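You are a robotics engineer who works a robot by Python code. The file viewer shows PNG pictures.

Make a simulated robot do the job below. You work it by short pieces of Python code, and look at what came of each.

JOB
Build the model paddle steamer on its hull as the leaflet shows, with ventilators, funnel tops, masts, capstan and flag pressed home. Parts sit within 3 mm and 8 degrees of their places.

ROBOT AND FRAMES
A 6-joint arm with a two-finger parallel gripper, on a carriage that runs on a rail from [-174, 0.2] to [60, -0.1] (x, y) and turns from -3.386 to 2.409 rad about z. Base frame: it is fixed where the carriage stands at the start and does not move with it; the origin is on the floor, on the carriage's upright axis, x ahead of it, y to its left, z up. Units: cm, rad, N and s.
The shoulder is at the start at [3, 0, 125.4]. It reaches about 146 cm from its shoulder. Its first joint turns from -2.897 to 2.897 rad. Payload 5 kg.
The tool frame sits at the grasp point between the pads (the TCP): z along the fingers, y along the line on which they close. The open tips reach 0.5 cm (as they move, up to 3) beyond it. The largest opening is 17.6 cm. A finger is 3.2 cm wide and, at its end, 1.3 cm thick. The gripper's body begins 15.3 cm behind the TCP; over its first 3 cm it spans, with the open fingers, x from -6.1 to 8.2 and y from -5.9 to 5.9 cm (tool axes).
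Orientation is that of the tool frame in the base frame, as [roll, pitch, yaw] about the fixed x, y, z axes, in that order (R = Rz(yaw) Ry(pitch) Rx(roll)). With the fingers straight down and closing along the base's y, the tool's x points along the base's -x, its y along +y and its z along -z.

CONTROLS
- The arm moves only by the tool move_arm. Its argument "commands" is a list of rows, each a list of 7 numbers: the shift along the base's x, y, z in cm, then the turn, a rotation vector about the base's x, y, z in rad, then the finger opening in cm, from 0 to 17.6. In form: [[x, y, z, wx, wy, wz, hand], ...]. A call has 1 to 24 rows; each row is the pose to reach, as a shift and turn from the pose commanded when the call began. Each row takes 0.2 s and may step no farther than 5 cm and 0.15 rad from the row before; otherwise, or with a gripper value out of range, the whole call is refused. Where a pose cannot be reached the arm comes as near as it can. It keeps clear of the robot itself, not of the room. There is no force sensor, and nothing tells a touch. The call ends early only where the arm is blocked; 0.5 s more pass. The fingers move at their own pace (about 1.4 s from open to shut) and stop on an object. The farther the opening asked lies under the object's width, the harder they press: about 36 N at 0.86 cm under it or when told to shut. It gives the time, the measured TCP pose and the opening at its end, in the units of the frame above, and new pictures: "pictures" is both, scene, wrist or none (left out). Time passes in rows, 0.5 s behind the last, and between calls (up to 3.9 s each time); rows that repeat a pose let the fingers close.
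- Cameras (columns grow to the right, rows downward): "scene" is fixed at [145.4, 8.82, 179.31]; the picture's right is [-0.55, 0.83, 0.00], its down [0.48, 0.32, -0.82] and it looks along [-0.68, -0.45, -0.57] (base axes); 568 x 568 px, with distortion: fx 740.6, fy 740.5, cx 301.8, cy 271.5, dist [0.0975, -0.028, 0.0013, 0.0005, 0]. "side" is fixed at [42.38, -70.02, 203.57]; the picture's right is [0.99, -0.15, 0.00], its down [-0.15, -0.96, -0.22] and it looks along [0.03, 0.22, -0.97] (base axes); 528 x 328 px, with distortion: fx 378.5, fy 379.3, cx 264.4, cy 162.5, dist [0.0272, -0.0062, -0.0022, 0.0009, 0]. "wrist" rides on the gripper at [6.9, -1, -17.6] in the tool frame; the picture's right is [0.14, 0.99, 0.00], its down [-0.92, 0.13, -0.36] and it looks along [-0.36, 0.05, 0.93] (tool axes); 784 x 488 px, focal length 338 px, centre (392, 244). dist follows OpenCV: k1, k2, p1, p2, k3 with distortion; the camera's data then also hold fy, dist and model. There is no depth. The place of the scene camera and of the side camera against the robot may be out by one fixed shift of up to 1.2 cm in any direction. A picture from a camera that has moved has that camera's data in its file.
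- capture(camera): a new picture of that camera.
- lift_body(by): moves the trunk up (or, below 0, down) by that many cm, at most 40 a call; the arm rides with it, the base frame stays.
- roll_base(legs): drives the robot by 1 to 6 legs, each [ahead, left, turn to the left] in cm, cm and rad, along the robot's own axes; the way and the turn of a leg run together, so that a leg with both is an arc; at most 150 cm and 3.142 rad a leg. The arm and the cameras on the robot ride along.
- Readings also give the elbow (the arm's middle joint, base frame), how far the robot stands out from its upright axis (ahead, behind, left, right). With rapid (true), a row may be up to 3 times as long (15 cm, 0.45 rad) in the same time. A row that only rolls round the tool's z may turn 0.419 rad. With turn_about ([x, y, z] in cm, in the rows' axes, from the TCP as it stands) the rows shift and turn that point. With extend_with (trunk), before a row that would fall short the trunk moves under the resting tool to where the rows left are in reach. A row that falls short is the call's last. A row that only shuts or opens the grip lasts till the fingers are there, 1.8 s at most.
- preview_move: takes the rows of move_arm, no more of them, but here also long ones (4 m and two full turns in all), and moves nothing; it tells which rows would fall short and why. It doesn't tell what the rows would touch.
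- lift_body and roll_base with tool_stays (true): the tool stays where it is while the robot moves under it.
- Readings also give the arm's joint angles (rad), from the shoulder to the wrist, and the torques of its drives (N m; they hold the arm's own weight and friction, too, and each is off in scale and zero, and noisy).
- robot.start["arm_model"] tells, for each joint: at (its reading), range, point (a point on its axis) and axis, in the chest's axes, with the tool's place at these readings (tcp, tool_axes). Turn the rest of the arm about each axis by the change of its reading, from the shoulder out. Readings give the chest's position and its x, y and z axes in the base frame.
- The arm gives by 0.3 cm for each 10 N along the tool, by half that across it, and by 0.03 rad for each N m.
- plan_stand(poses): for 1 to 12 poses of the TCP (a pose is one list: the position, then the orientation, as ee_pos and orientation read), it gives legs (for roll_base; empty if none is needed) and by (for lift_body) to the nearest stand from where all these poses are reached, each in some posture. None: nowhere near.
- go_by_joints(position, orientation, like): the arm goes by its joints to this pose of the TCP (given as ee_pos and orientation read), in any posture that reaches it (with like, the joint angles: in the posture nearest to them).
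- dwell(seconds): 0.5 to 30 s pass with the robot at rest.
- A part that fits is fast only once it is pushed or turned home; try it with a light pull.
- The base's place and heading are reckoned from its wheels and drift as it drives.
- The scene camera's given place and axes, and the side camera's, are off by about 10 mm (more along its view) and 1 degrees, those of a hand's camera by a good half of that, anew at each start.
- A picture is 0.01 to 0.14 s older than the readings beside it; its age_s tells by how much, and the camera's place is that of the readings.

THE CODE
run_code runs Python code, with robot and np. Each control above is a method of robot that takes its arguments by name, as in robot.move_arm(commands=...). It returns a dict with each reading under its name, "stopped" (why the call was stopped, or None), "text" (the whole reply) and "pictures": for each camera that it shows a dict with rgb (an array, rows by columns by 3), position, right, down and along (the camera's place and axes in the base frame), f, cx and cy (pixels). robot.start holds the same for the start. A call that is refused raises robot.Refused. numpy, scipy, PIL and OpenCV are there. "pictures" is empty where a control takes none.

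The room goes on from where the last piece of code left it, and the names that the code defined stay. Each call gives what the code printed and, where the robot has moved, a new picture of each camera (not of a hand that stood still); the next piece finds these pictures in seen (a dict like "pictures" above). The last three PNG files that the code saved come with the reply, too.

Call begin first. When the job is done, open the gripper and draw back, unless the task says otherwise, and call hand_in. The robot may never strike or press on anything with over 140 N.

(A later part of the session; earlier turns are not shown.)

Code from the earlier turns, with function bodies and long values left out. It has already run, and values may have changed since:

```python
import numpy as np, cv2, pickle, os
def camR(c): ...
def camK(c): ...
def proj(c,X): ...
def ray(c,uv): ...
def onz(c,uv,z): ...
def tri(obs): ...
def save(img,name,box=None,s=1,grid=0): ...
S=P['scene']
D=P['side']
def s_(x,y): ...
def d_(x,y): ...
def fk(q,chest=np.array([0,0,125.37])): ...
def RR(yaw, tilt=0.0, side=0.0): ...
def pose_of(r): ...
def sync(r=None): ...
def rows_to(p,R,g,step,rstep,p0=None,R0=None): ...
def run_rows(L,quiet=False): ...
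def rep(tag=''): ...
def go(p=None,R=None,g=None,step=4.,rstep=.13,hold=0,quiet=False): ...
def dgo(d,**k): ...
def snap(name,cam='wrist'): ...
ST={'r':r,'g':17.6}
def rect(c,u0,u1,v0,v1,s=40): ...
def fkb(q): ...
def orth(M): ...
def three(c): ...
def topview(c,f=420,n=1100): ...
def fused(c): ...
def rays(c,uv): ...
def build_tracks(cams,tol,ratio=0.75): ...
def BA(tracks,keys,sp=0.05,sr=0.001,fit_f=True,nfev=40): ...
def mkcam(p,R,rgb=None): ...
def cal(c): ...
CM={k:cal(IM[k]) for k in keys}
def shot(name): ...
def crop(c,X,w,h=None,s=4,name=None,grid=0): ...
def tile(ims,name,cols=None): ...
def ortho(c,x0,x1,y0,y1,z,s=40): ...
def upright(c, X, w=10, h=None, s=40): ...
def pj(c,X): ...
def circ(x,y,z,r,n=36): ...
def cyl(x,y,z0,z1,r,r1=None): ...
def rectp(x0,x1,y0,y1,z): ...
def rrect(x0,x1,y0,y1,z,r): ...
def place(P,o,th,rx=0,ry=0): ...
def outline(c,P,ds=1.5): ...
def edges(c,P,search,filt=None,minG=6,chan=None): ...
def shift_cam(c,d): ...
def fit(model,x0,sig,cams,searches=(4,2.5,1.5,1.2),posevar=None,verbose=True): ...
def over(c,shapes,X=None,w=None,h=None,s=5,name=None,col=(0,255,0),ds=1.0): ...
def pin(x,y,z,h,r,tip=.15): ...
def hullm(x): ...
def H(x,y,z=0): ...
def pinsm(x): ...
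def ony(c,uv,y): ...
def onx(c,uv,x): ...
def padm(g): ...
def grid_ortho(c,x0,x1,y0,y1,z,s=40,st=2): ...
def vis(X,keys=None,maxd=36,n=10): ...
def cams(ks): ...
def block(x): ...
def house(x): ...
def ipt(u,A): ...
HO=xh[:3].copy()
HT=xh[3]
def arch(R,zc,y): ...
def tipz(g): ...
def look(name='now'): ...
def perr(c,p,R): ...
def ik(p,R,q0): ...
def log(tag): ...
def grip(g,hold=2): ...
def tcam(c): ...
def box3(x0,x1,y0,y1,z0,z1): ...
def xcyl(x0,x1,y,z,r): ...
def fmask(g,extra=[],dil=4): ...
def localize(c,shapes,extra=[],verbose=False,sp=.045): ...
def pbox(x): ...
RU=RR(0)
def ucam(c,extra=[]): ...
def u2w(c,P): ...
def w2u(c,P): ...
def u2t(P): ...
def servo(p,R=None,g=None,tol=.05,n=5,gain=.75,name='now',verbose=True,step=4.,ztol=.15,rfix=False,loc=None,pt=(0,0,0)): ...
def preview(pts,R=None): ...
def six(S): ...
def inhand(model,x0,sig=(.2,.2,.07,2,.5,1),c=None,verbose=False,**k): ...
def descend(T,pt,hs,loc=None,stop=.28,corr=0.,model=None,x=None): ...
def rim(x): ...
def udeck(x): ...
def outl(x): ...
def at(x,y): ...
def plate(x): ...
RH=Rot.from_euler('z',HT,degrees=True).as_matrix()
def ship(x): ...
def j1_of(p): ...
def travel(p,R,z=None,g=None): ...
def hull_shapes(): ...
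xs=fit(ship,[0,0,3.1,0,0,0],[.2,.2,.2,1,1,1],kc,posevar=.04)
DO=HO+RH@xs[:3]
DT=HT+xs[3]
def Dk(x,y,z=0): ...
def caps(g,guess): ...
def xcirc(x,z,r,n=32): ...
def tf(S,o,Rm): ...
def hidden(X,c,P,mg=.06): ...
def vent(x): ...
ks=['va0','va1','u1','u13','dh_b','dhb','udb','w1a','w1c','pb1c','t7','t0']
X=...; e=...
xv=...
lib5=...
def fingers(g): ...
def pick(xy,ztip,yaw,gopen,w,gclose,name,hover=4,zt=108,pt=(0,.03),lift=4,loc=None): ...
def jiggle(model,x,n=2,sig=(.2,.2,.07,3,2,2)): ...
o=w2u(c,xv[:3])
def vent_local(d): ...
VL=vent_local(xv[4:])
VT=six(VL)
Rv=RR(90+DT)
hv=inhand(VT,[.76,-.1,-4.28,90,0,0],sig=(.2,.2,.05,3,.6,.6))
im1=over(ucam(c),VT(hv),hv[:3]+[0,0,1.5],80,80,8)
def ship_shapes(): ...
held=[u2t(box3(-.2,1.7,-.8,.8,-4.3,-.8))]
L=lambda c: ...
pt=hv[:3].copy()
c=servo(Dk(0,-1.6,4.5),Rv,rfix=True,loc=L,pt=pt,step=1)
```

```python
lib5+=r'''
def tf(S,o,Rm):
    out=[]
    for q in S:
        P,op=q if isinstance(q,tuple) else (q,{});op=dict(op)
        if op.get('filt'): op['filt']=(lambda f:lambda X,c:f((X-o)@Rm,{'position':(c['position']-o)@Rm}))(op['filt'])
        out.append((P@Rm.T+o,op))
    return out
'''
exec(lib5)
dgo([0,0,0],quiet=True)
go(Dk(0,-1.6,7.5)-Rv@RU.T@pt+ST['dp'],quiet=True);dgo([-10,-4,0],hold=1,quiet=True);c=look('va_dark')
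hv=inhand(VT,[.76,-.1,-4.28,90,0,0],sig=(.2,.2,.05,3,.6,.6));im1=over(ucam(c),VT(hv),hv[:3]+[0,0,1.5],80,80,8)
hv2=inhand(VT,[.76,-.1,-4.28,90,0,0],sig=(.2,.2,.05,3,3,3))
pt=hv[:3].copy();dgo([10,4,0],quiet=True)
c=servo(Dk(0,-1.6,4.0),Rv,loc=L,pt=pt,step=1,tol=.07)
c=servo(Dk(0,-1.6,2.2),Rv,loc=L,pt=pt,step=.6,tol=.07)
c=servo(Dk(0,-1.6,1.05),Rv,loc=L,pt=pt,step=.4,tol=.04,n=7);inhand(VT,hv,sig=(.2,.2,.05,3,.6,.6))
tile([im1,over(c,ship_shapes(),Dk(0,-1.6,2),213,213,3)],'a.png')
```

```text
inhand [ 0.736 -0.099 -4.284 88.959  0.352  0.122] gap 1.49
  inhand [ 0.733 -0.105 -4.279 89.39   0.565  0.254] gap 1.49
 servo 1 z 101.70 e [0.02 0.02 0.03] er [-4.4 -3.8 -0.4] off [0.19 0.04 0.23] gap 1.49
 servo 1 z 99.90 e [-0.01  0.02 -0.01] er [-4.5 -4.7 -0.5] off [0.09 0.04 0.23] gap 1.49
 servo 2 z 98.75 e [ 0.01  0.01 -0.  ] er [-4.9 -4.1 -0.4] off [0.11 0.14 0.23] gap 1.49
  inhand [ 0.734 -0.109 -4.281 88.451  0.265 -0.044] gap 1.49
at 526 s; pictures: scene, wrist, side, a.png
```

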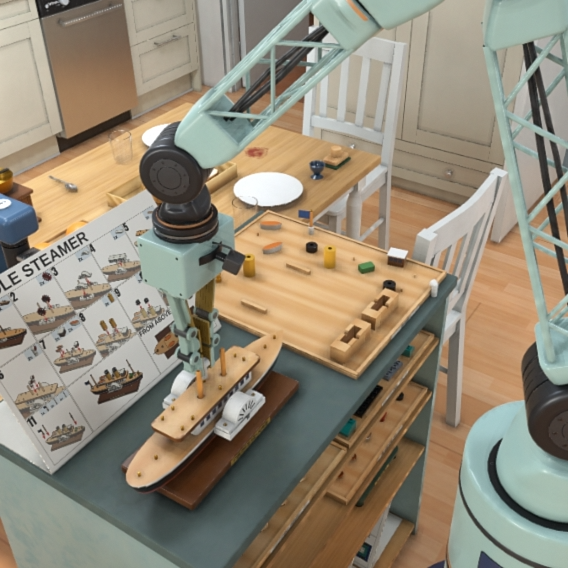

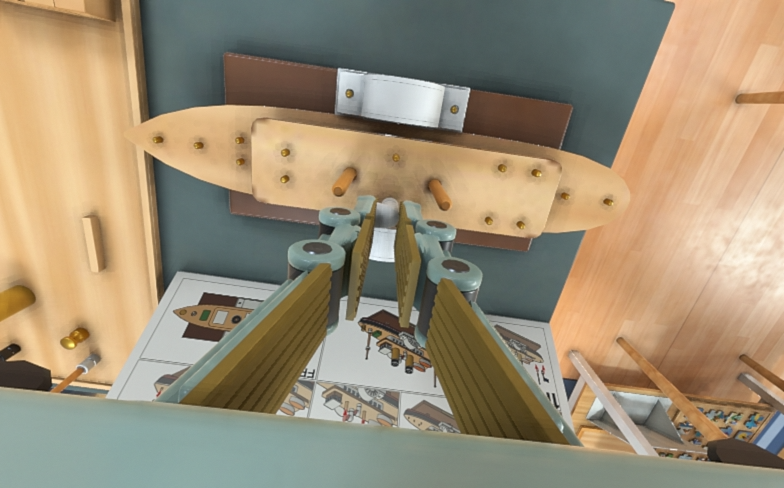

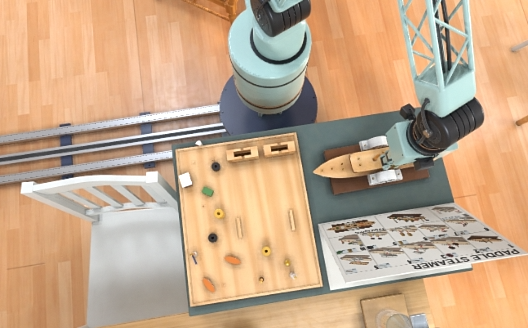

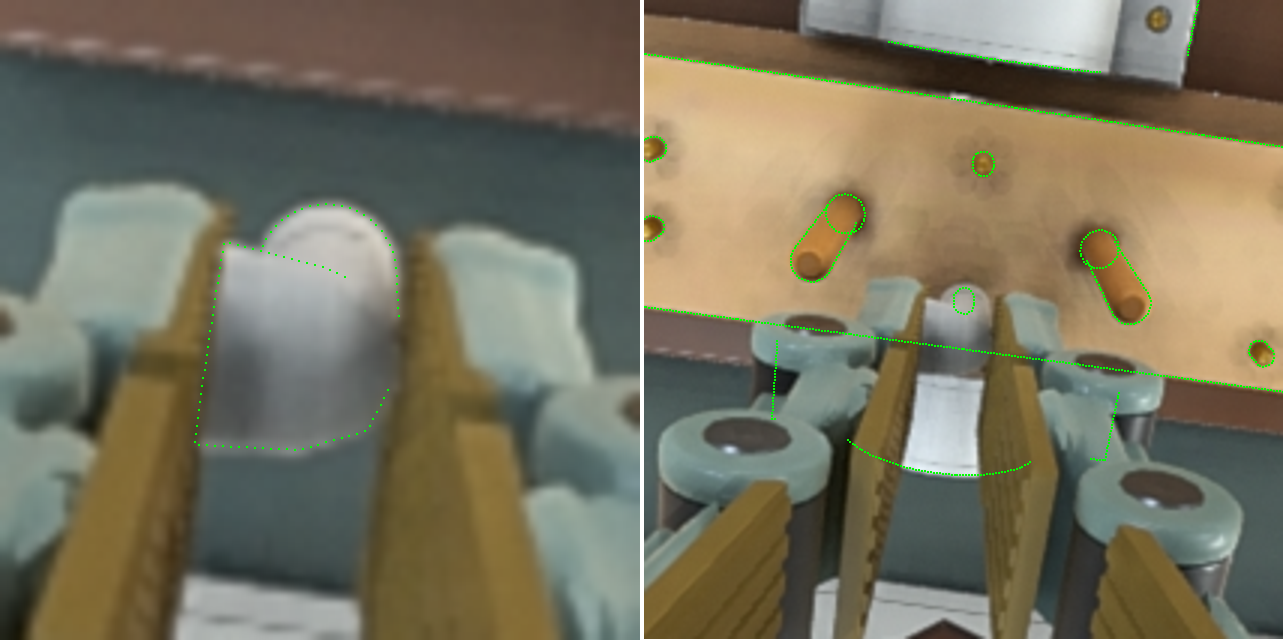

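```python
lib5+=r'''
def descend(T,pt,hs,loc=None,stop=.28,corr=0.,model=None,x=None,sig=(.1,.1,.1,2,1,1)):
    T=np.array(T,float);ez0=None;out=[]
    for h in hs:
        c=servo(T+[0,0,h],pt=pt,loc=loc,n=1,step=.4,verbose=False);e=c['e'];out.append(c)
        s=''
        if model is not None: y=fit(model,x,sig,[ucam(c)],verbose=False);s='hand '+str(np.round(y,2))
        tq=np.array(ST['r']['joint torques'])[[1,3]]
        print('  h %.2f'%h,'real %.2f'%(h+e[2]),'e',np.round(e,2),'er',np.round(c['er']*1e3,1),'g',c['gap'],'tq',np.round(tq,0),s)
        ez0=e[2] if ez0 is None else min(ez0,e[2])
        if e[2]-ez0>stop: print('  contact');break
        if corr: ST['dp']=ST['dp']-corr*np.r_[e[:2]*(np.abs(e[:2])>.04),0]
    return out
'''
exec(lib5)
cs_=descend(Dk(0,-1.6,0),pt,[.8,.6,.45,.3,.15,0,-.15,-.3],L,corr=.4,model=VT,x=hv,stop=.35)
tile([over(c,[],Dk(0,-1.6,2),80,80,6) for c in cs_[-3:]],'a.png')
```

```text
h 0.80 real 0.84 e [0.1  0.06 0.04] er [-5.  -4.1 -0.5] g 1.49 tq [-35. -18.] hand [ 0.74 -0.11 -4.24 89.14 -0.04 -0.6 ]
  h 0.60 real 0.70 e [0.09 0.06 0.1 ] er [-5.4 -4.  -0.5] g 1.49 tq [-34. -19.] hand [ 0.74 -0.11 -4.25 88.23  0.08 -0.5 ]
  h 0.45 real 0.50 e [0.02 0.11 0.05] er [-2.4 -4.3 -1.1] g 1.49 tq [-34. -18.] hand [ 0.74 -0.11 -4.26 88.    0.16 -0.5 ]
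  h 0.30 real 0.38 e [-0.06  0.05  0.08] er [-1.8 -4.9 -1. ] g 1.49 tq [-33. -16.] hand [ 0.74 -0.1  -4.26 88.11  0.11 -0.47]
  h 0.15 real 0.23 e [-0.   -0.02  0.08] er [-2.2 -4.1 -1.3] g 1.49 tq [-35. -17.] hand [ 0.74 -0.11 -4.26 88.02  0.13 -0.58]
  h 0.00 real 0.11 e [-0.    0.02  0.11] er [ 0.4 -4.7 -1.1] g 1.49 tq [-32. -17.] hand [ 0.74 -0.1  -4.27 88.23  0.12 -0.55]
  h -0.15 real 0.11 e [-0.    0.02  0.26] er [-0.4 -6.2 -1.2] g 1.49 tq [-32. -16.] hand [ 0.74 -0.1  -4.27 88.31  0.14 -0.56]
  h -0.30 real 0.11 e [-0.    0.02  0.41] er [-1.5 -5.8 -1.1] g 1.49 tq [-29. -16.] hand [ 0.74 -0.1  -4.27 88.15  0.05 -0.51]
  contact
at 531 s; pictures: scene, wrist, side, a.png
```

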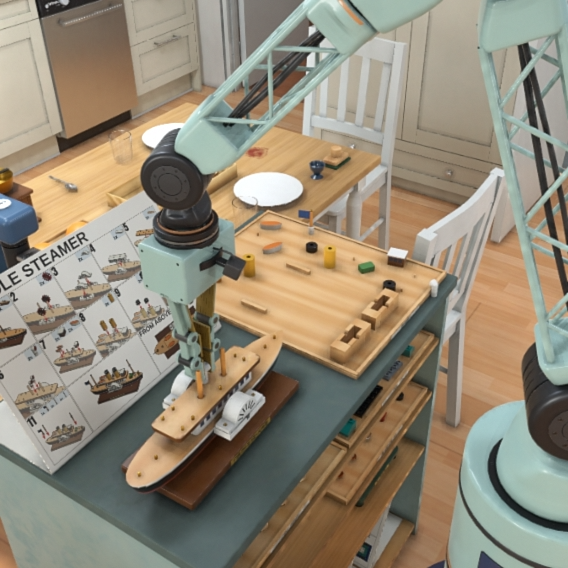

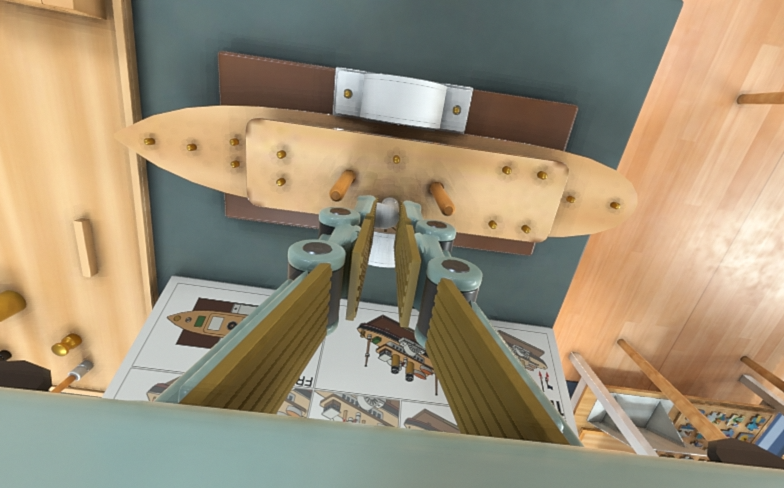

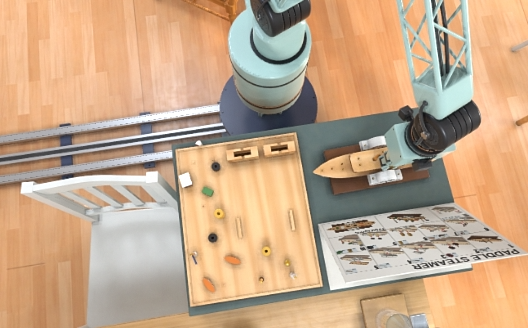

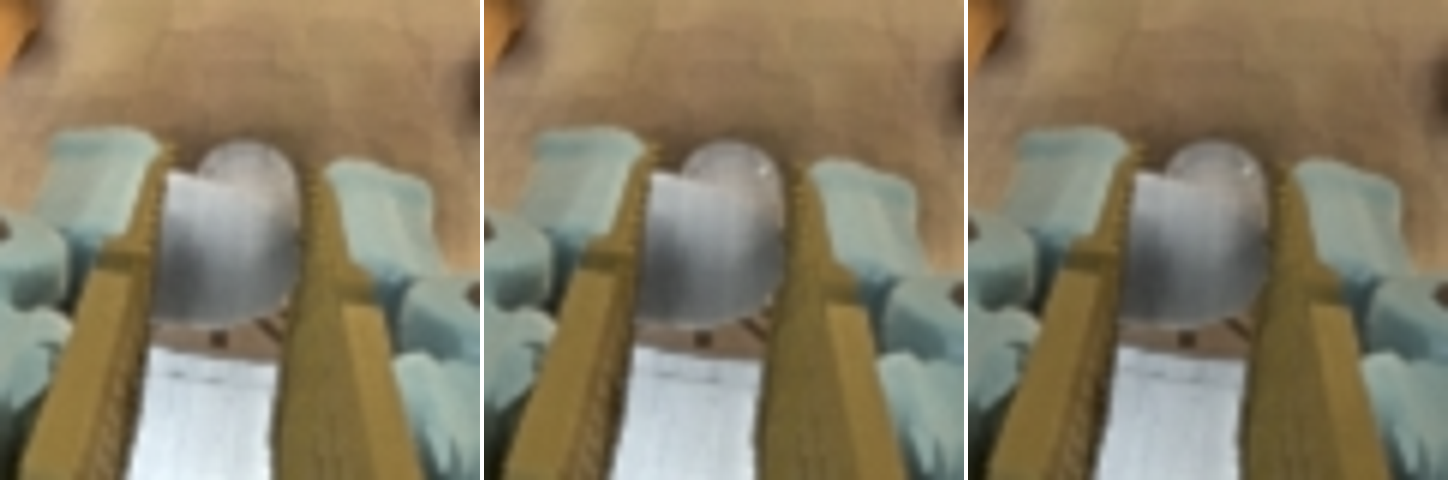

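```python
grip(.7)
cs_=descend(Dk(0,-1.6,0),pt,[-.4,-.55,-.7,-.85,-1.0],L,corr=0,model=VT,x=hv,stop=1)
cs_=descend(Dk(0,-1.6,0),pt,[-.5,-.1],L,corr=0,model=VT,x=hv,stop=1)
```

```text
grip 0.7 -> 1.49
  h -0.40 real 0.10 e [0.   0.01 0.5 ] er [ 2.  -5.9 -0.7] g 1.49 tq [-28. -15.] hand [ 0.74 -0.1  -4.28 88.31  0.16 -0.45]
  h -0.55 real 0.09 e [0.   0.01 0.64] er [ 3.8 -4.4 -0.2] g 1.49 tq [-28. -15.] hand [ 0.74 -0.1  -4.28 88.15  0.14 -0.47]
  h -0.70 real 0.10 e [0.   0.01 0.8 ] er [ 2.1 -5.8 -0.4] g 1.49 tq [-24. -12.] hand [ 0.74 -0.1  -4.27 88.13  0.02 -0.46]
  h -0.85 real 0.08 e [ 0.   -0.    0.93] er [ 0.9 -6.4 -0.5] g 1.49 tq [-21. -10.] hand [ 0.75 -0.1  -4.27 88.24 -0.08 -0.52]
  h -1.00 real 0.05 e [ 0.01 -0.    1.05] er [ 1.4 -6.5 -0.5] g 1.49 tq [-19. -10.] hand [ 0.74 -0.1  -4.27 88.12 -0.12 -0.54]
  h -0.50 real 0.04 e [ 0.01 -0.    0.54] er [-0.4 -5.8 -0.8] g 1.49 tq [-29. -15.] hand [ 0.74 -0.1  -4.27 88.01 -0.19 -0.6 ]
  h -0.10 real 0.04 e [ 0.01 -0.    0.14] er [-1.8 -5.1 -1. ] g 1.49 tq [-34. -19.] hand [ 0.74 -0.1  -4.26 87.99 -0.25 -0.75]
at 537 s; pictures: scene, wrist, side
```

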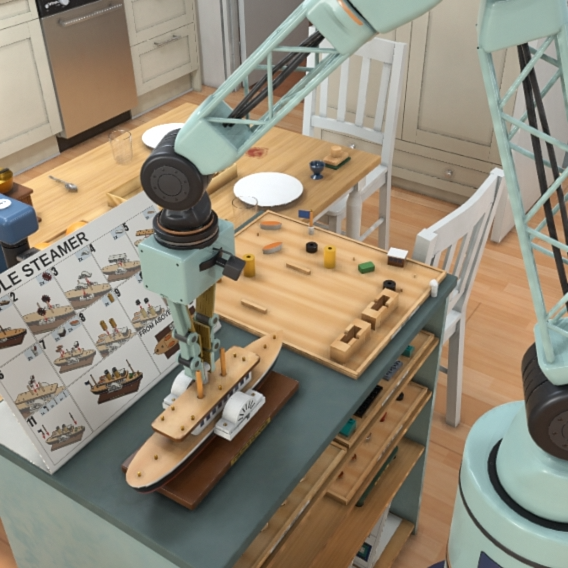

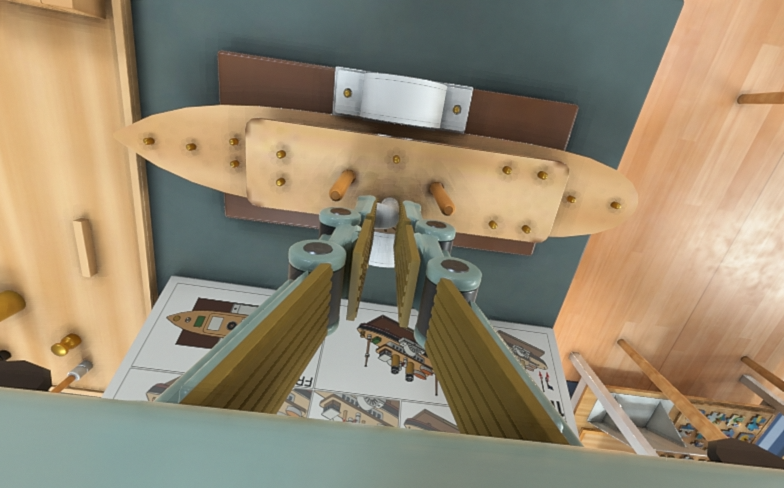

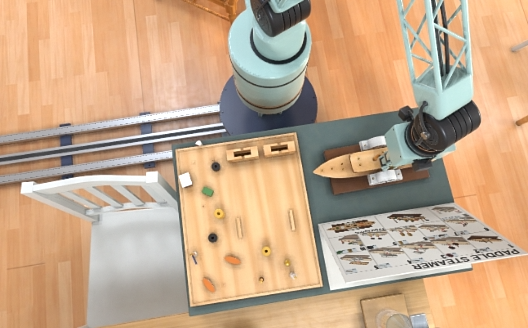

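```python
def deckfit(c):
    c['mask']=fmask(c['gap'],held);x=fit(ship,xs,[.1,.1,.3,.5,2,1],[c],posevar=.045,verbose=False);v=fit.cams[0];return x,v
for h in (-.05,.1,.25,.4):
    c=servo(Dk(0,-1.6,h),pt=pt,n=1,step=.2,verbose=False);x,v=deckfit(c);y=fit(VT,hv,(.1,.1,.1,2,1,1),[ucam(c)],verbose=False)
    print(h,'vent',np.round(u2w(v,pt)-Dk(0,-1.6,0),2),'deck',np.round(x-xs,2),ST['r']['joint torques'][1],np.round(y,2))
for h in (.1,-.2):
    c=servo(Dk(0,-1.6,h),pt=pt,n=1,step=.2,verbose=False);x,v=deckfit(c)
    print(h,'vent',np.round(u2w(v,pt)-Dk(0,-1.6,0),2),'deck',np.round(x-xs,2),ST['r']['joint torques'][1])
```

```text
-0.05 vent [ 0.02 -0.01  0.06] deck [ 0.02 -0.    0.03  0.06  0.16 -0.08] -36.04 [ 0.74 -0.1  -4.26 88.1  -0.2  -0.77]
0.1 vent [ 0.02 -0.01  0.16] deck [ 0.02 -0.01  0.13  0.06  0.23 -0.  ] -34.6 [ 0.74 -0.1  -4.26 87.99 -0.21 -0.73]
0.25 vent [ 0.01 -0.02  0.35] deck [ 0.01 -0.02  0.32  0.13  0.18 -0.01] -34.37 [ 0.74 -0.1  -4.25 88.2  -0.28 -0.78]
0.4 vent [ 0.01 -0.03  0.44] deck [ 0.01 -0.02  0.42  0.12  0.27  0.02] -34.0 [ 0.74 -0.1  -4.26 88.23 -0.2  -0.74]
0.1 vent [-0.02  0.03  0.13] deck [-0.02  0.03  0.1   0.04  0.2  -0.  ] -34.72
-0.2 vent [-0.02  0.03  0.07] deck [-0.02  0.03  0.03  0.03  0.03 -0.13] -32.58
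at 542 s; pictures: scene, wrist, side
```

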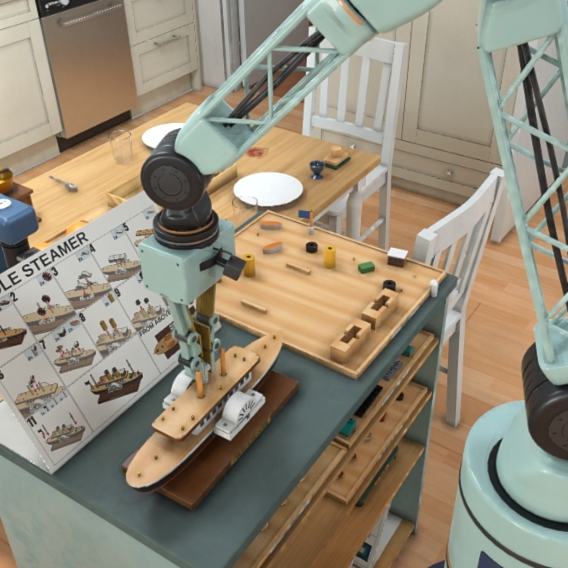

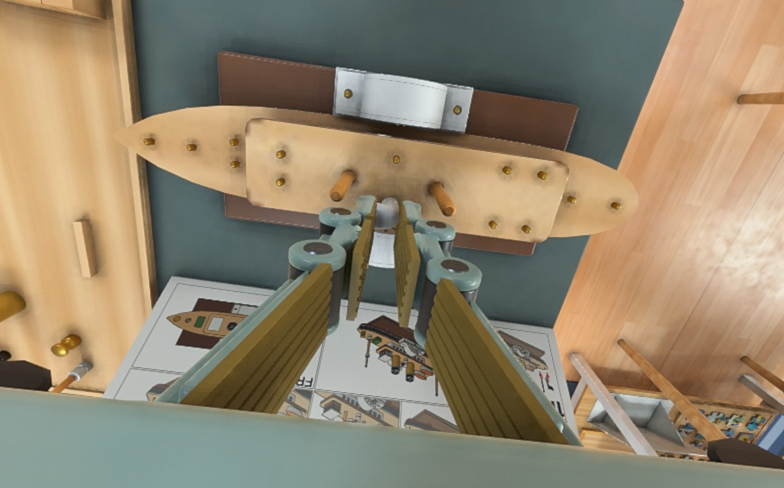

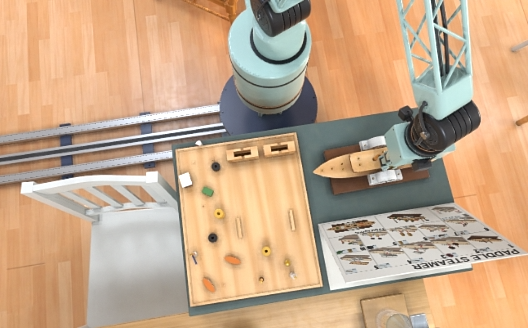

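```python
for h in (-.7,-1.1,-1.35,-.6,-.05):
    c=servo(Dk(0,-1.6,h),pt=pt,n=1,step=.3,verbose=False);x,v=deckfit(c)
    print(h,'vent',np.round(u2w(v,pt)-Dk(0,-1.6,0),2),'deck',np.round(x-xs,2),ST['r']['joint torques'][1])
grip(1.8);grip(2.3);dgo([0,0,3],step=.7,quiet=True);dgo([0,0,5],quiet=True);look('k7')
travel([30,-40,104],RR(120),110,17.6)
for i,(p,R) in enumerate([([27,-38,102],RR(120)),([30,-37,101],RR(180)),([24,-35,100],RR(180,30)),([28,-38,101],RR(0,25)),([26,-37,102],RR(-90,25)),([26,-37,103],RR(-45,10))]):
    if i==3: go([28,-39,104],RR(90),quiet=True)
    go(p,R,hold=2,quiet=True);look('vb%d'%i)
tile([save(upright(CM['vb%d'%i],[26.5,-34.5,90],7,7,60),None) for i in range(6)],'a.png',3)
```

```text
-0.7 vent [-0.01  0.03  0.06] deck [-0.02  0.03  0.04  0.03  0.19 -0.14] -24.39
-1.1 vent [-0.01  0.02 -0.  ] deck [-0.02  0.03  0.04  0.03  0.19 -0.13] -19.43
-1.35 vent [ 0.   -0.01 -0.21] deck [-0.01  0.03  0.04  0.03  0.22 -0.09] -20.2
-0.6 vent [-0.01 -0.08 -0.48] deck [-0.03 -0.02  0.18  0.03  0.22  0.71] -36.23
-0.05 vent [ 0.03 -0.08  0.02] deck [ 0.01 -0.02  0.68  0.12  0.25  0.79] -34.17
 grip 1.8 -> 1.76
 grip 2.3 -> 2.37
at 572 s; pictures: scene, wrist, side, a.png
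```

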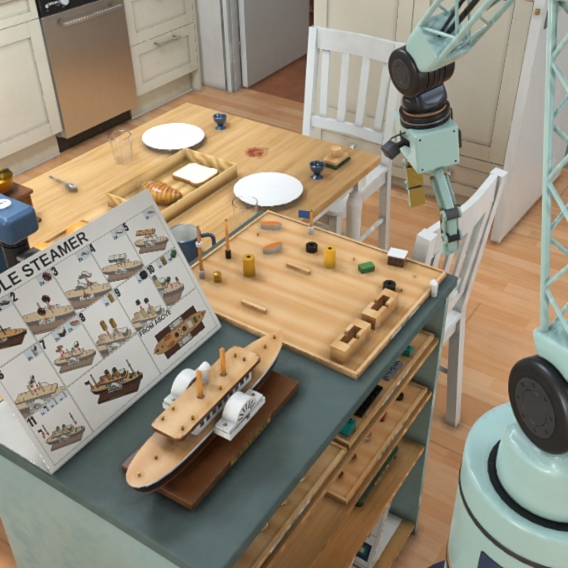

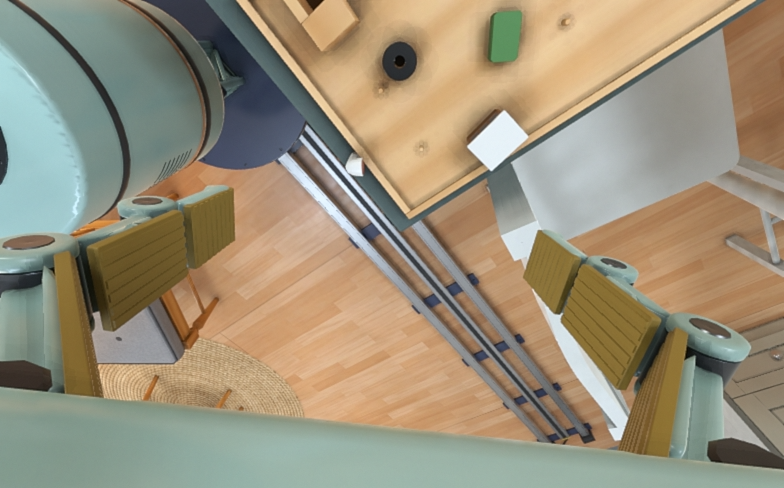

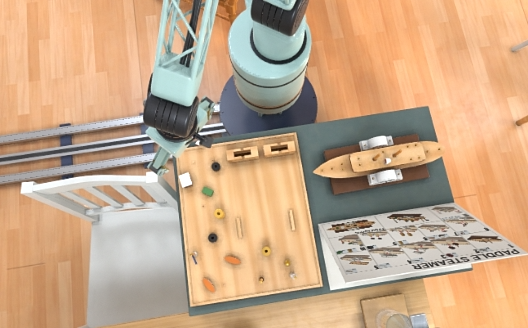

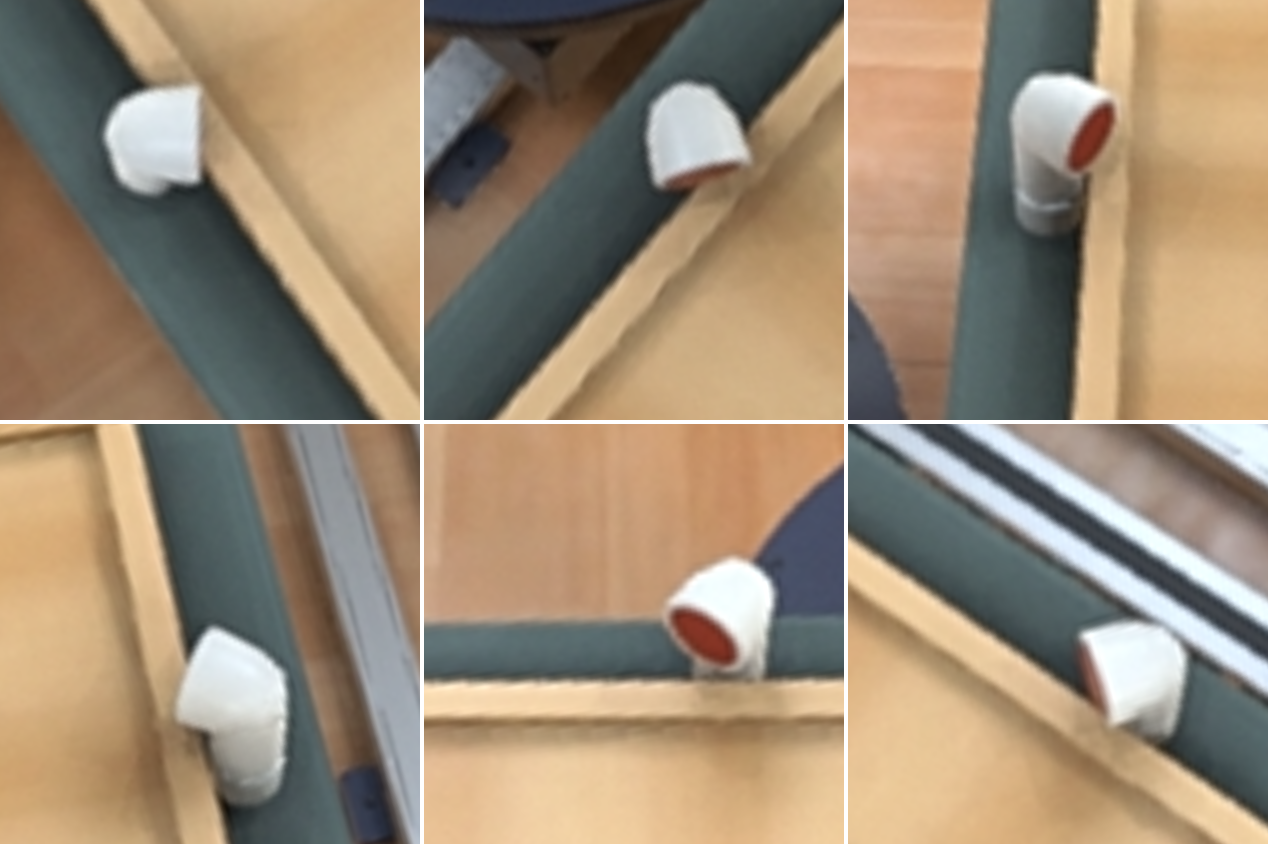

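```python
held=[];x,v=deckfit(CM['k7']);print('deck',x-xs)
xa=fit(VT,[*Dk(0,-1.6,0),181,0,0],[.1,.1,.1,5,1,1],[v]);print((xa[:3]-Dk(0,-1.6,0)))
ks=['vb%d'%i for i in range(6)]
U=lambda k:upright(CM[k],[26.5,-34.5,90],7,7,60)
X,e=tri([(U('vb2'),(1048-848,212)),(U('vb3'),(248,780-424))]);print(X,e)
xw=fit(VT,[X[0],X[1],88.1,-122,0,0],[.2,.2,.07,10,.3,.3],cams(ks),posevar=.04,searches=(5,4,2.5,1.5,1.2))
tile([over(c,VT(xw),[*xw[:2],90],60,60,4) for c in fit.cams]+[over(v,ship(x)+VT(xa),Dk(0,0,0),240,240,1)],'a.png',7)
print('chair',tri([(S,(503,172)),(D,(165,175))]),tri([(S,(420,235)),(D,(22,186))]))
d=np.abs(seen['scene']['rgb'].astype(int)-S['rgb'].astype(int)).sum(2);print('scene diff at chair',d[235:330,420:470].mean(),d[350:420,440:465].mean())
```

```text
deck [-0.004  0.031  0.021 -0.179 -0.371 -0.089]
fit [ 81.433 -51.     97.722 179.946  -0.35    0.447] 
 sd [0.024 0.027 0.095 1.408 0.558 0.468] n 48 med 0.12
[0.002 0.006 0.025]
[ 28.198 -34.209  87.827] [0.027, 0.027]
fit [  28.14   -34.232   88.052 -125.579   -0.062    0.148] 
 sd [0.022 0.023 0.038 0.836 0.223 0.215] n 303 med 0.21
chair (array([ 15.575, -39.223, 107.78 ]), [9.133, 9.133]) (array([-18.739, -48.555,  82.515]), [13.726, 13.726])
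scene diff at chair 33.54821052631579 13.782857142857143
at 572 s; pictures: a.png
```

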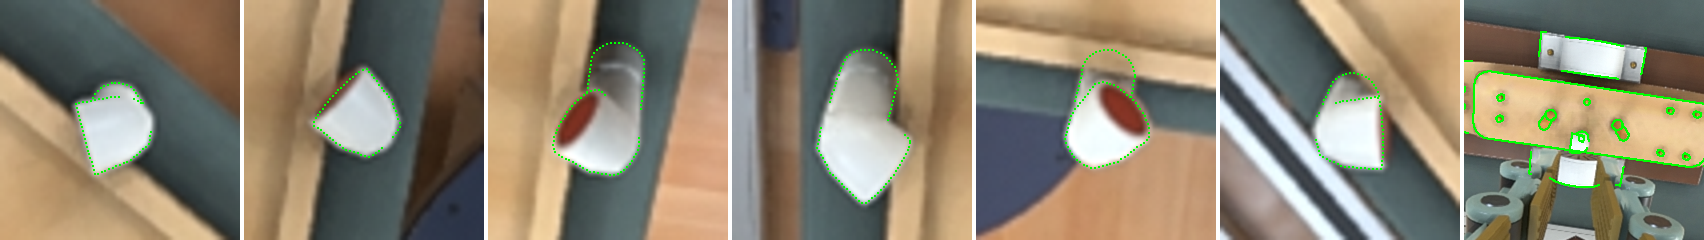

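```python
print('chair',tri([(S,(420,235)),(D,(165,175))]),tri([(S,(503,172)),(D,(22,186))]))
go([28,-37,105],RR(-45),g=2.7,quiet=True)
c=pick(xw[:2],xw[2]+1.65,xw[3]+360-90,2.7,1.49,1.1,'vb',pt=(-.85,-.115),zt=103)
o=w2u(c,xw[:3]);print(o);hv=inhand(VT,[*o,90,0,0],sig=(.2,.2,.05,3,1,1))
im1=over(ucam(c),VT(hv),o+[0,0,1.5],80,80,7)
hv=jiggle(VT,hv,sig=(.2,.2,.05,3,1,1))
tile([im1,over(ucam(CM['now']),VT(hv),o+[0,0,1.5],80,80,7)],'a.png')
```

```text
chair (array([ 16.973, -44.84 ,  93.895]), [0.409, 0.409]) (array([-24.88 , -41.663,  92.185]), [0.825, 0.825])
 servo 1 z 96.39 e [-0.08 -0.04 -0.03] er [-4.   4.6  0.2] off [ 0.09 -0.09  0.  ] gap 2.69
 servo 2 z 93.39 e [-0.01 -0.03  0.09] er [-4.8  4.3 -0.8] off [0.06 0.03 0.14] gap 2.69
 servo 2 z 92.39 e [ 0.04 -0.03  0.04] er [-3.8  4.5  0.6] off [ 0.11 -0.02  0.14] gap 2.69
 grip 1.8399999999999999 -> 1.86
 grip 1.1 -> 1.54
[-0.808 -0.134 -4.37 ]
  inhand [-0.817 -0.136 -4.364 89.925 -0.347  0.04 ] gap 1.54
  inhand [-0.81  -0.13  -4.36  89.79  -0.53   0.043] gap 1.54
  inhand [-0.808 -0.132 -4.356 89.637 -0.57   0.099] gap 1.54
at 594 s; pictures: scene, wrist, side, a.png
```

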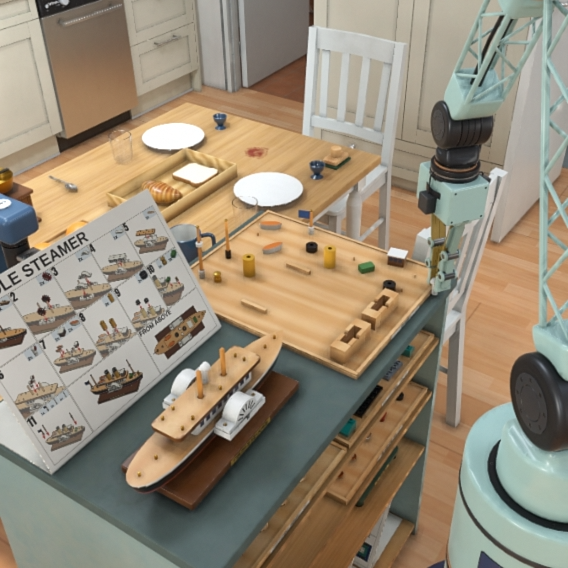

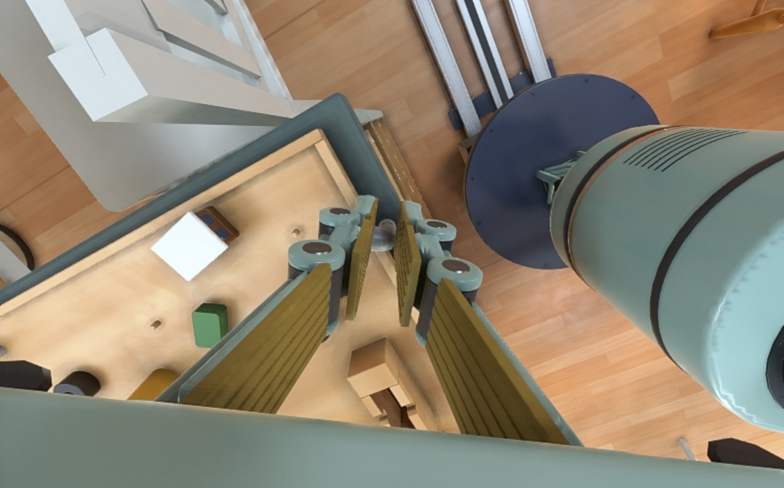

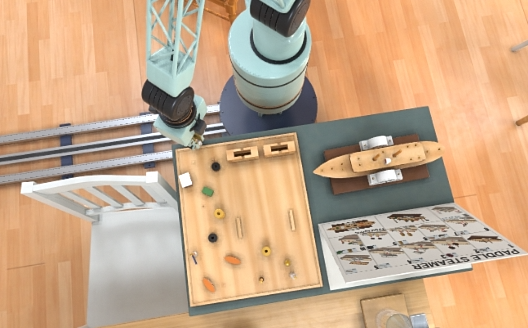

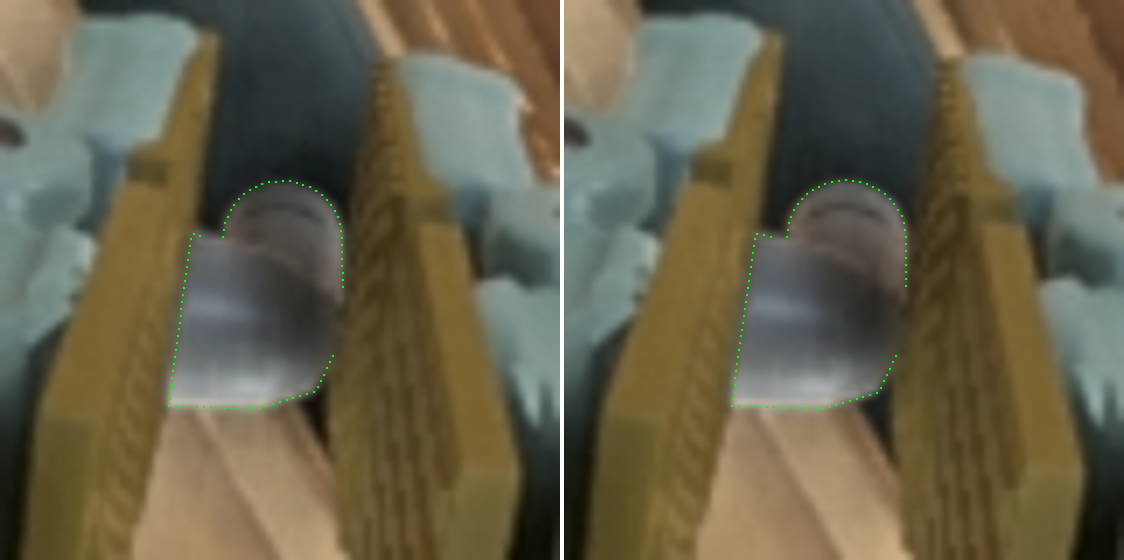

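```python
dgo([0,0,4],step=.6,quiet=True);look();assert CM['now']['gap']>1.4
go([33,-43,103],step=2,quiet=True)
pt=hv[:3].copy();Rv=RR(90+DT)
held=[u2t(box3(-1.7,.1,-.8,.8,-4.4,-.8))]
travel(Dk(0,1.6,7.5)-Rv@RU.T@pt,Rv,109.5);go(hold=2,quiet=True);c=look('k8');hv=inhand(VT,hv,sig=(.2,.2,.05,3,1,1))
def setdeck(cs):
    global xs,DO,DT
    x=fit(ship,xs,[.1,.1,.01,.5,.05,.05],cs,posevar=.045,verbose=False);xs=x;DO=HO+RH@xs[:3];DT=HT+xs[3];print('deck',xs)
c['mask']=fmask(c['gap'],held);setdeck([c,CM['k7']])
c=servo(Dk(0,1.6,4.2),Rv,rfix=True,loc=L,pt=pt,step=1,tol=.07)
c=servo(Dk(0,1.6,2.2),Rv,loc=L,pt=pt,step=.6,tol=.07)
c=servo(Dk(0,1.6,1.0),Rv,loc=L,pt=pt,step=.4,tol=.04,n=7);y=inhand(VT,hv,sig=(.2,.2,.05,3,.6,.6))
over(c,ship_shapes(),Dk(0,1.6,2),213,213,3,'a.png')
if np.abs(c['e'][:2]).max()<.06 and np.abs(y[:2]-pt[:2]).max()<.05:
    cs_=descend(Dk(0,1.6,0),pt,[.75,.55,.4,.25,.1,-.05,-.2],L,corr=.4,model=VT,x=hv,stop=.3)
```

```text
inhand [-0.821 -0.148 -4.36  89.183  0.026  0.87 ] gap 1.54
deck [ 0.043 -0.031  3.153 -0.286 -0.095  0.078]
 servo 2 z 101.90 e [-0.04 -0.01 -0.03] er [-3.8  2.4 -1.4] off [0.04 0.06 0.  ] gap 1.54
 servo 1 z 99.90 e [ 0.06  0.02 -0.08] er [-3.9  2.8 -0.8] off [0.1  0.06 0.  ] gap 1.54
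 servo 0 z 98.70 e [-0.02 -0.03 -0.14] er [-3.9  2.6 -1.1] off [0.1  0.06 0.  ] gap 1.54
  inhand [-0.835 -0.159 -4.356 90.994 -0.195  0.699] gap 1.54
  h 0.75 real 0.68 e [ 0.    0.11 -0.07] er [-4.3  2.7 -1.2] g 1.54 tq [-30. -18.] hand [-0.82 -0.14 -4.34 90.04 -0.48  0.48]
  h 0.55 real 0.47 e [-0.03 -0.02 -0.08] er [-3.9  2.4 -1.6] g 1.54 tq [-31. -17.] hand [-0.83 -0.15 -4.35 89.99 -0.37  0.51]
  h 0.40 real 0.44 e [-0.01  0.04  0.04] er [-5.3  3.  -1.4] g 1.54 tq [-31. -16.] hand [-0.83 -0.14 -4.34 89.77 -0.37  0.42]
  h 0.25 real 0.26 e [0.02 0.04 0.01] er [-4.4  2.6 -1. ] g 1.54 tq [-30. -17.] hand [-0.83 -0.14 -4.34 89.82 -0.31  0.44]
  h 0.10 real 0.12 e [0.02 0.02 0.02] er [-3.9  3.9 -1.2] g 1.54 tq [-30. -18.] hand [-0.82 -0.13 -4.34 90.17 -0.55  0.34]
  h -0.05 real 0.12 e [0.02 0.02 0.17] er [-3.5  4.3 -1.3] g 1.54 tq [-28. -18.] hand [-0.81 -0.13 -4.33 90.28 -0.65  0.33]
  h -0.20 real 0.08 e [ 0.04 -0.01  0.28] er [-6.   3.3 -1.7] g 1.5 tq [-25. -16.] hand [-0.8  -0.12 -4.33 90.27 -1.08  0.17]
  contact
at 613 s; pictures: scene, wrist, side, a.png
```

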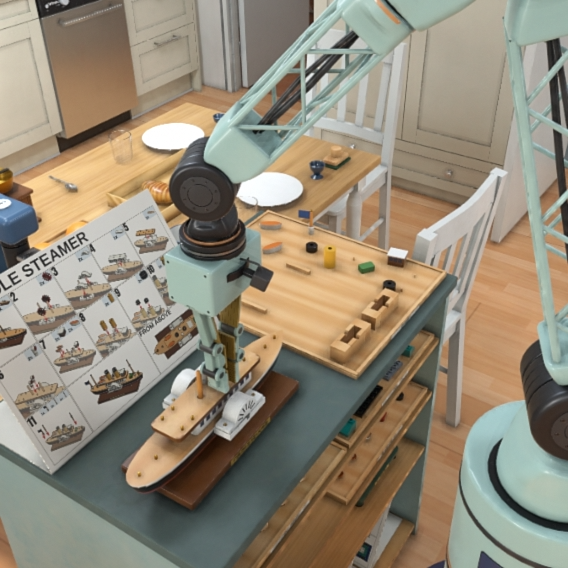

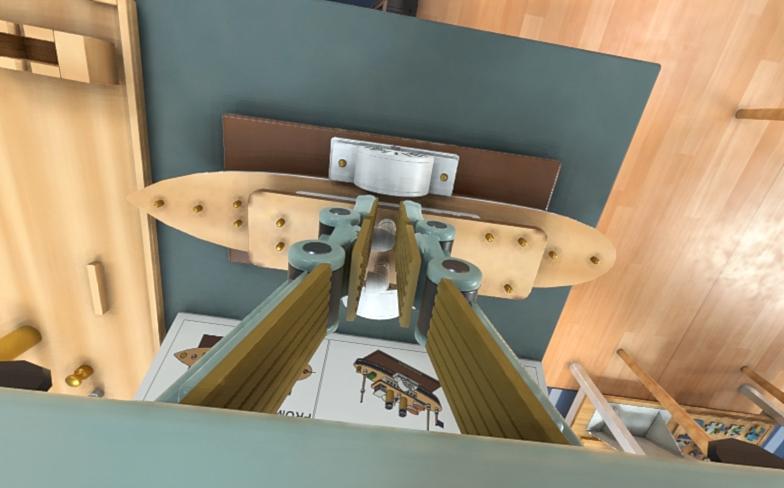

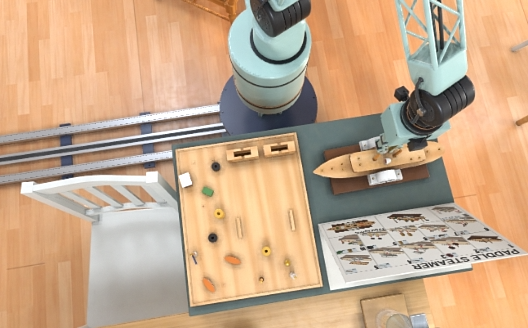

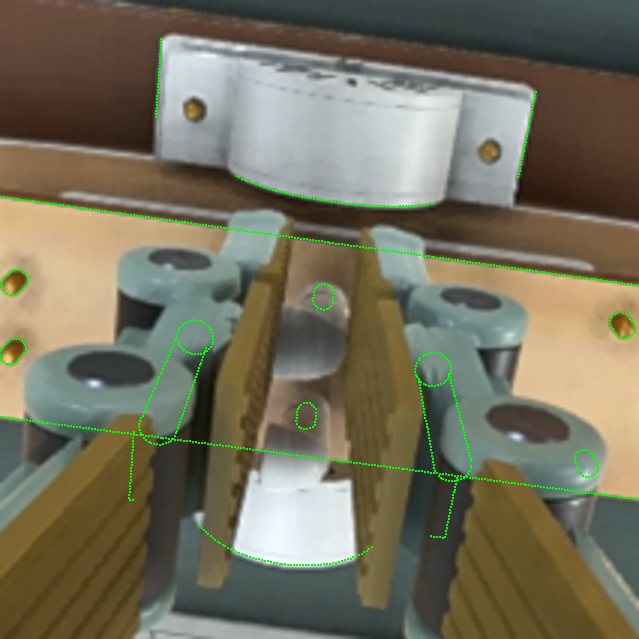

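```python
lib5+=r'''
def press(T,pt,h0,loc,emax=.95,slip=-.15,dh=.15,model=None,x=None,sig=(.1,.1,.1,2,1,1),nmax=12):
    h=h0
    for i in range(nmax):
        h-=dh;c=descend(T,pt,[h],loc,model=model,x=x,sig=sig)[-1];real=h+c['e'][2]
        if c['e'][2]>emax or real<slip: break
    c=descend(T,pt,[real-.3],loc,model=model,x=x,sig=sig)[-1];real=real-.3+c['e'][2]
    c=descend(T,pt,[real-.08],loc,model=model,x=x,sig=sig)[-1]
    return real-.08+c['e'][2]
'''
exec(lib5)
grip(.65)
re=press(Dk(0,1.6,0),pt,-.2,L,model=VT,x=hv)
for h in (re+.15,re+.3,re+.05,re-.12):
    c=servo(Dk(0,1.6,h),pt=pt,n=1,step=.2,verbose=False);x,v=deckfit(c)
    print('%.2f'%h,'vent',np.round(u2w(v,pt)-Dk(0,1.6,0),2),'deck',np.round(x-xs,2),ST['r']['joint torques'][1])
```

```text
grip 0.65 -> 1.5
  h -0.35 real 0.07 e [ 0.03 -0.01  0.42] er [-7.9  3.1 -2.2] g 1.5 tq [-24. -17.] hand [-0.8  -0.12 -4.32 90.25 -1.17  0.29]
  h -0.50 real 0.06 e [ 0.04 -0.01  0.56] er [-12.2   1.7  -2.1] g 1.5 tq [-22. -13.] hand [-0.8  -0.13 -4.32 90.23 -1.01  0.31]
  h -0.65 real 0.06 e [ 0.03 -0.02  0.71] er [-9.6  3.  -2.2] g 1.5 tq [-21. -13.] hand [-0.8  -0.13 -4.32 90.22 -1.09  0.3 ]
  h -0.80 real 0.06 e [ 0.03 -0.02  0.86] er [-10.1   1.1  -1.4] g 1.5 tq [-20. -10.] hand [-0.8  -0.13 -4.32 90.27 -1.08  0.34]
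  h -0.95 real -0.00 e [ 0.02 -0.04  0.95] er [-13.9  -1.7  -1. ] g 1.5 tq [-17. -10.] hand [-0.8  -0.13 -4.32 90.77 -1.53  0.24]
  h -1.10 real -0.15 e [ 0.03 -0.05  0.95] er [-15.2  -1.3  -1.8] g 1.5 tq [-17.  -8.] hand [-0.82 -0.12 -4.29 90.51 -1.92  0.16]
  h -0.45 real -0.16 e [ 0.03 -0.05  0.3 ] er [-9.  -2.3 -1. ] g 1.5 tq [-25. -14.] hand [-0.83 -0.12 -4.29 90.55 -1.88  0.17]
  h -0.24 real -0.15 e [ 0.03 -0.04  0.09] er [-7.4 -0.9 -1.4] g 1.5 tq [-26. -16.] hand [-0.83 -0.13 -4.29 90.62 -1.86  0.18]
0.00 vent [-0.02 -0.06 -0.13] deck [-0.05 -0.03  0.02  0.03 -0.22 -0.13] -29.29
0.15 vent [-0.02 -0.05  0.03] deck [-0.05 -0.03  0.17  0.06  0.06  0.2 ] -31.92
-0.10 vent [-0.01 -0.06 -0.11] deck [-0.04 -0.04  0.03  0.1  -0.06 -0.12] -30.44
-0.27 vent [-0.   -0.08 -0.13] deck [-0.03 -0.06  0.02  0.09 -0.31 -0.07] -26.78
at 623 s; pictures: scene, wrist, side
```

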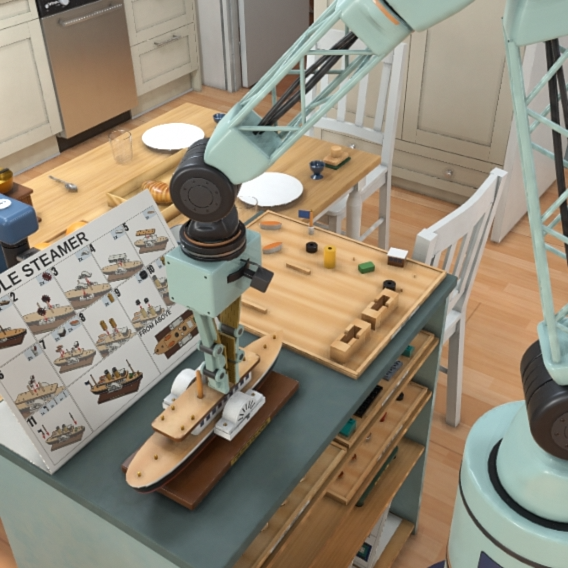

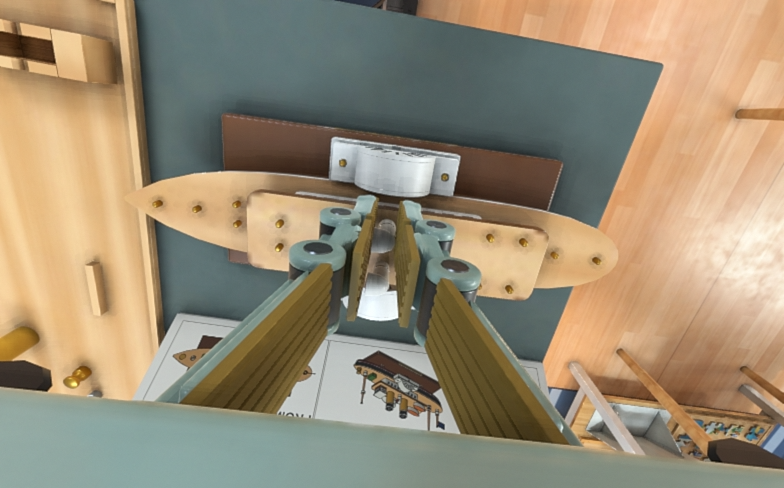

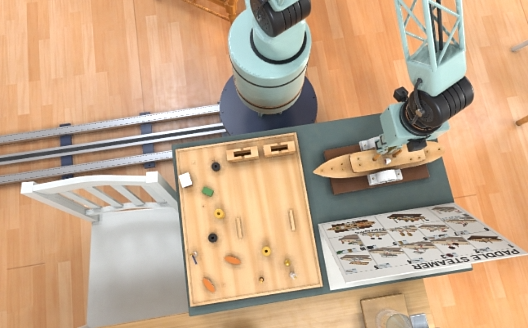

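```python
grip(1.85);grip(2.3);dgo([0,0,3],step=.7,quiet=True);dgo([0,0,5],quiet=True);held=[];look('k9')
travel([27,-47,104],RR(90),110,17.6)
V=[([26,-45,102],RR(90)),([25,-47,101],RR(90,25)),([26,-45,104],RR(150,10)),([22,-45,104],RR(180,25)),([26,-45,104],RR(90)),([26,-45,101],RR(0,25)),([24,-46,103],RR(-90,25)),([28,-60,105],RR(-30)),([27,-72,102],RR(-30)),([32,-72,102],RR(0,25)),([30,-72,102],RR(60,10)),([28,-72,101],RR(130,25)),([29,-73,102],RR(180,20))]
for i,(p,R) in enumerate(V):
    go(p,R,hold=2,quiet=True);look('wh%d'%i)
go([30,-65,107],RR(150),quiet=True)
tile([save(upright(CM['wh%d'%i],[24.2,-45.5,90.5],7,7,55),None) for i in (0,1,2,3,5,6)],'a.png',3)
tile([save(upright(CM['wh%d'%i],[29.3,-73.5,90],15,12,45),None) for i in (8,9,10,11)],'b.png',2)
```

```text
grip 1.85 -> 1.8
 grip 2.3 -> 2.37
at 662 s; pictures: scene, wrist, side, a.png, b.png
```

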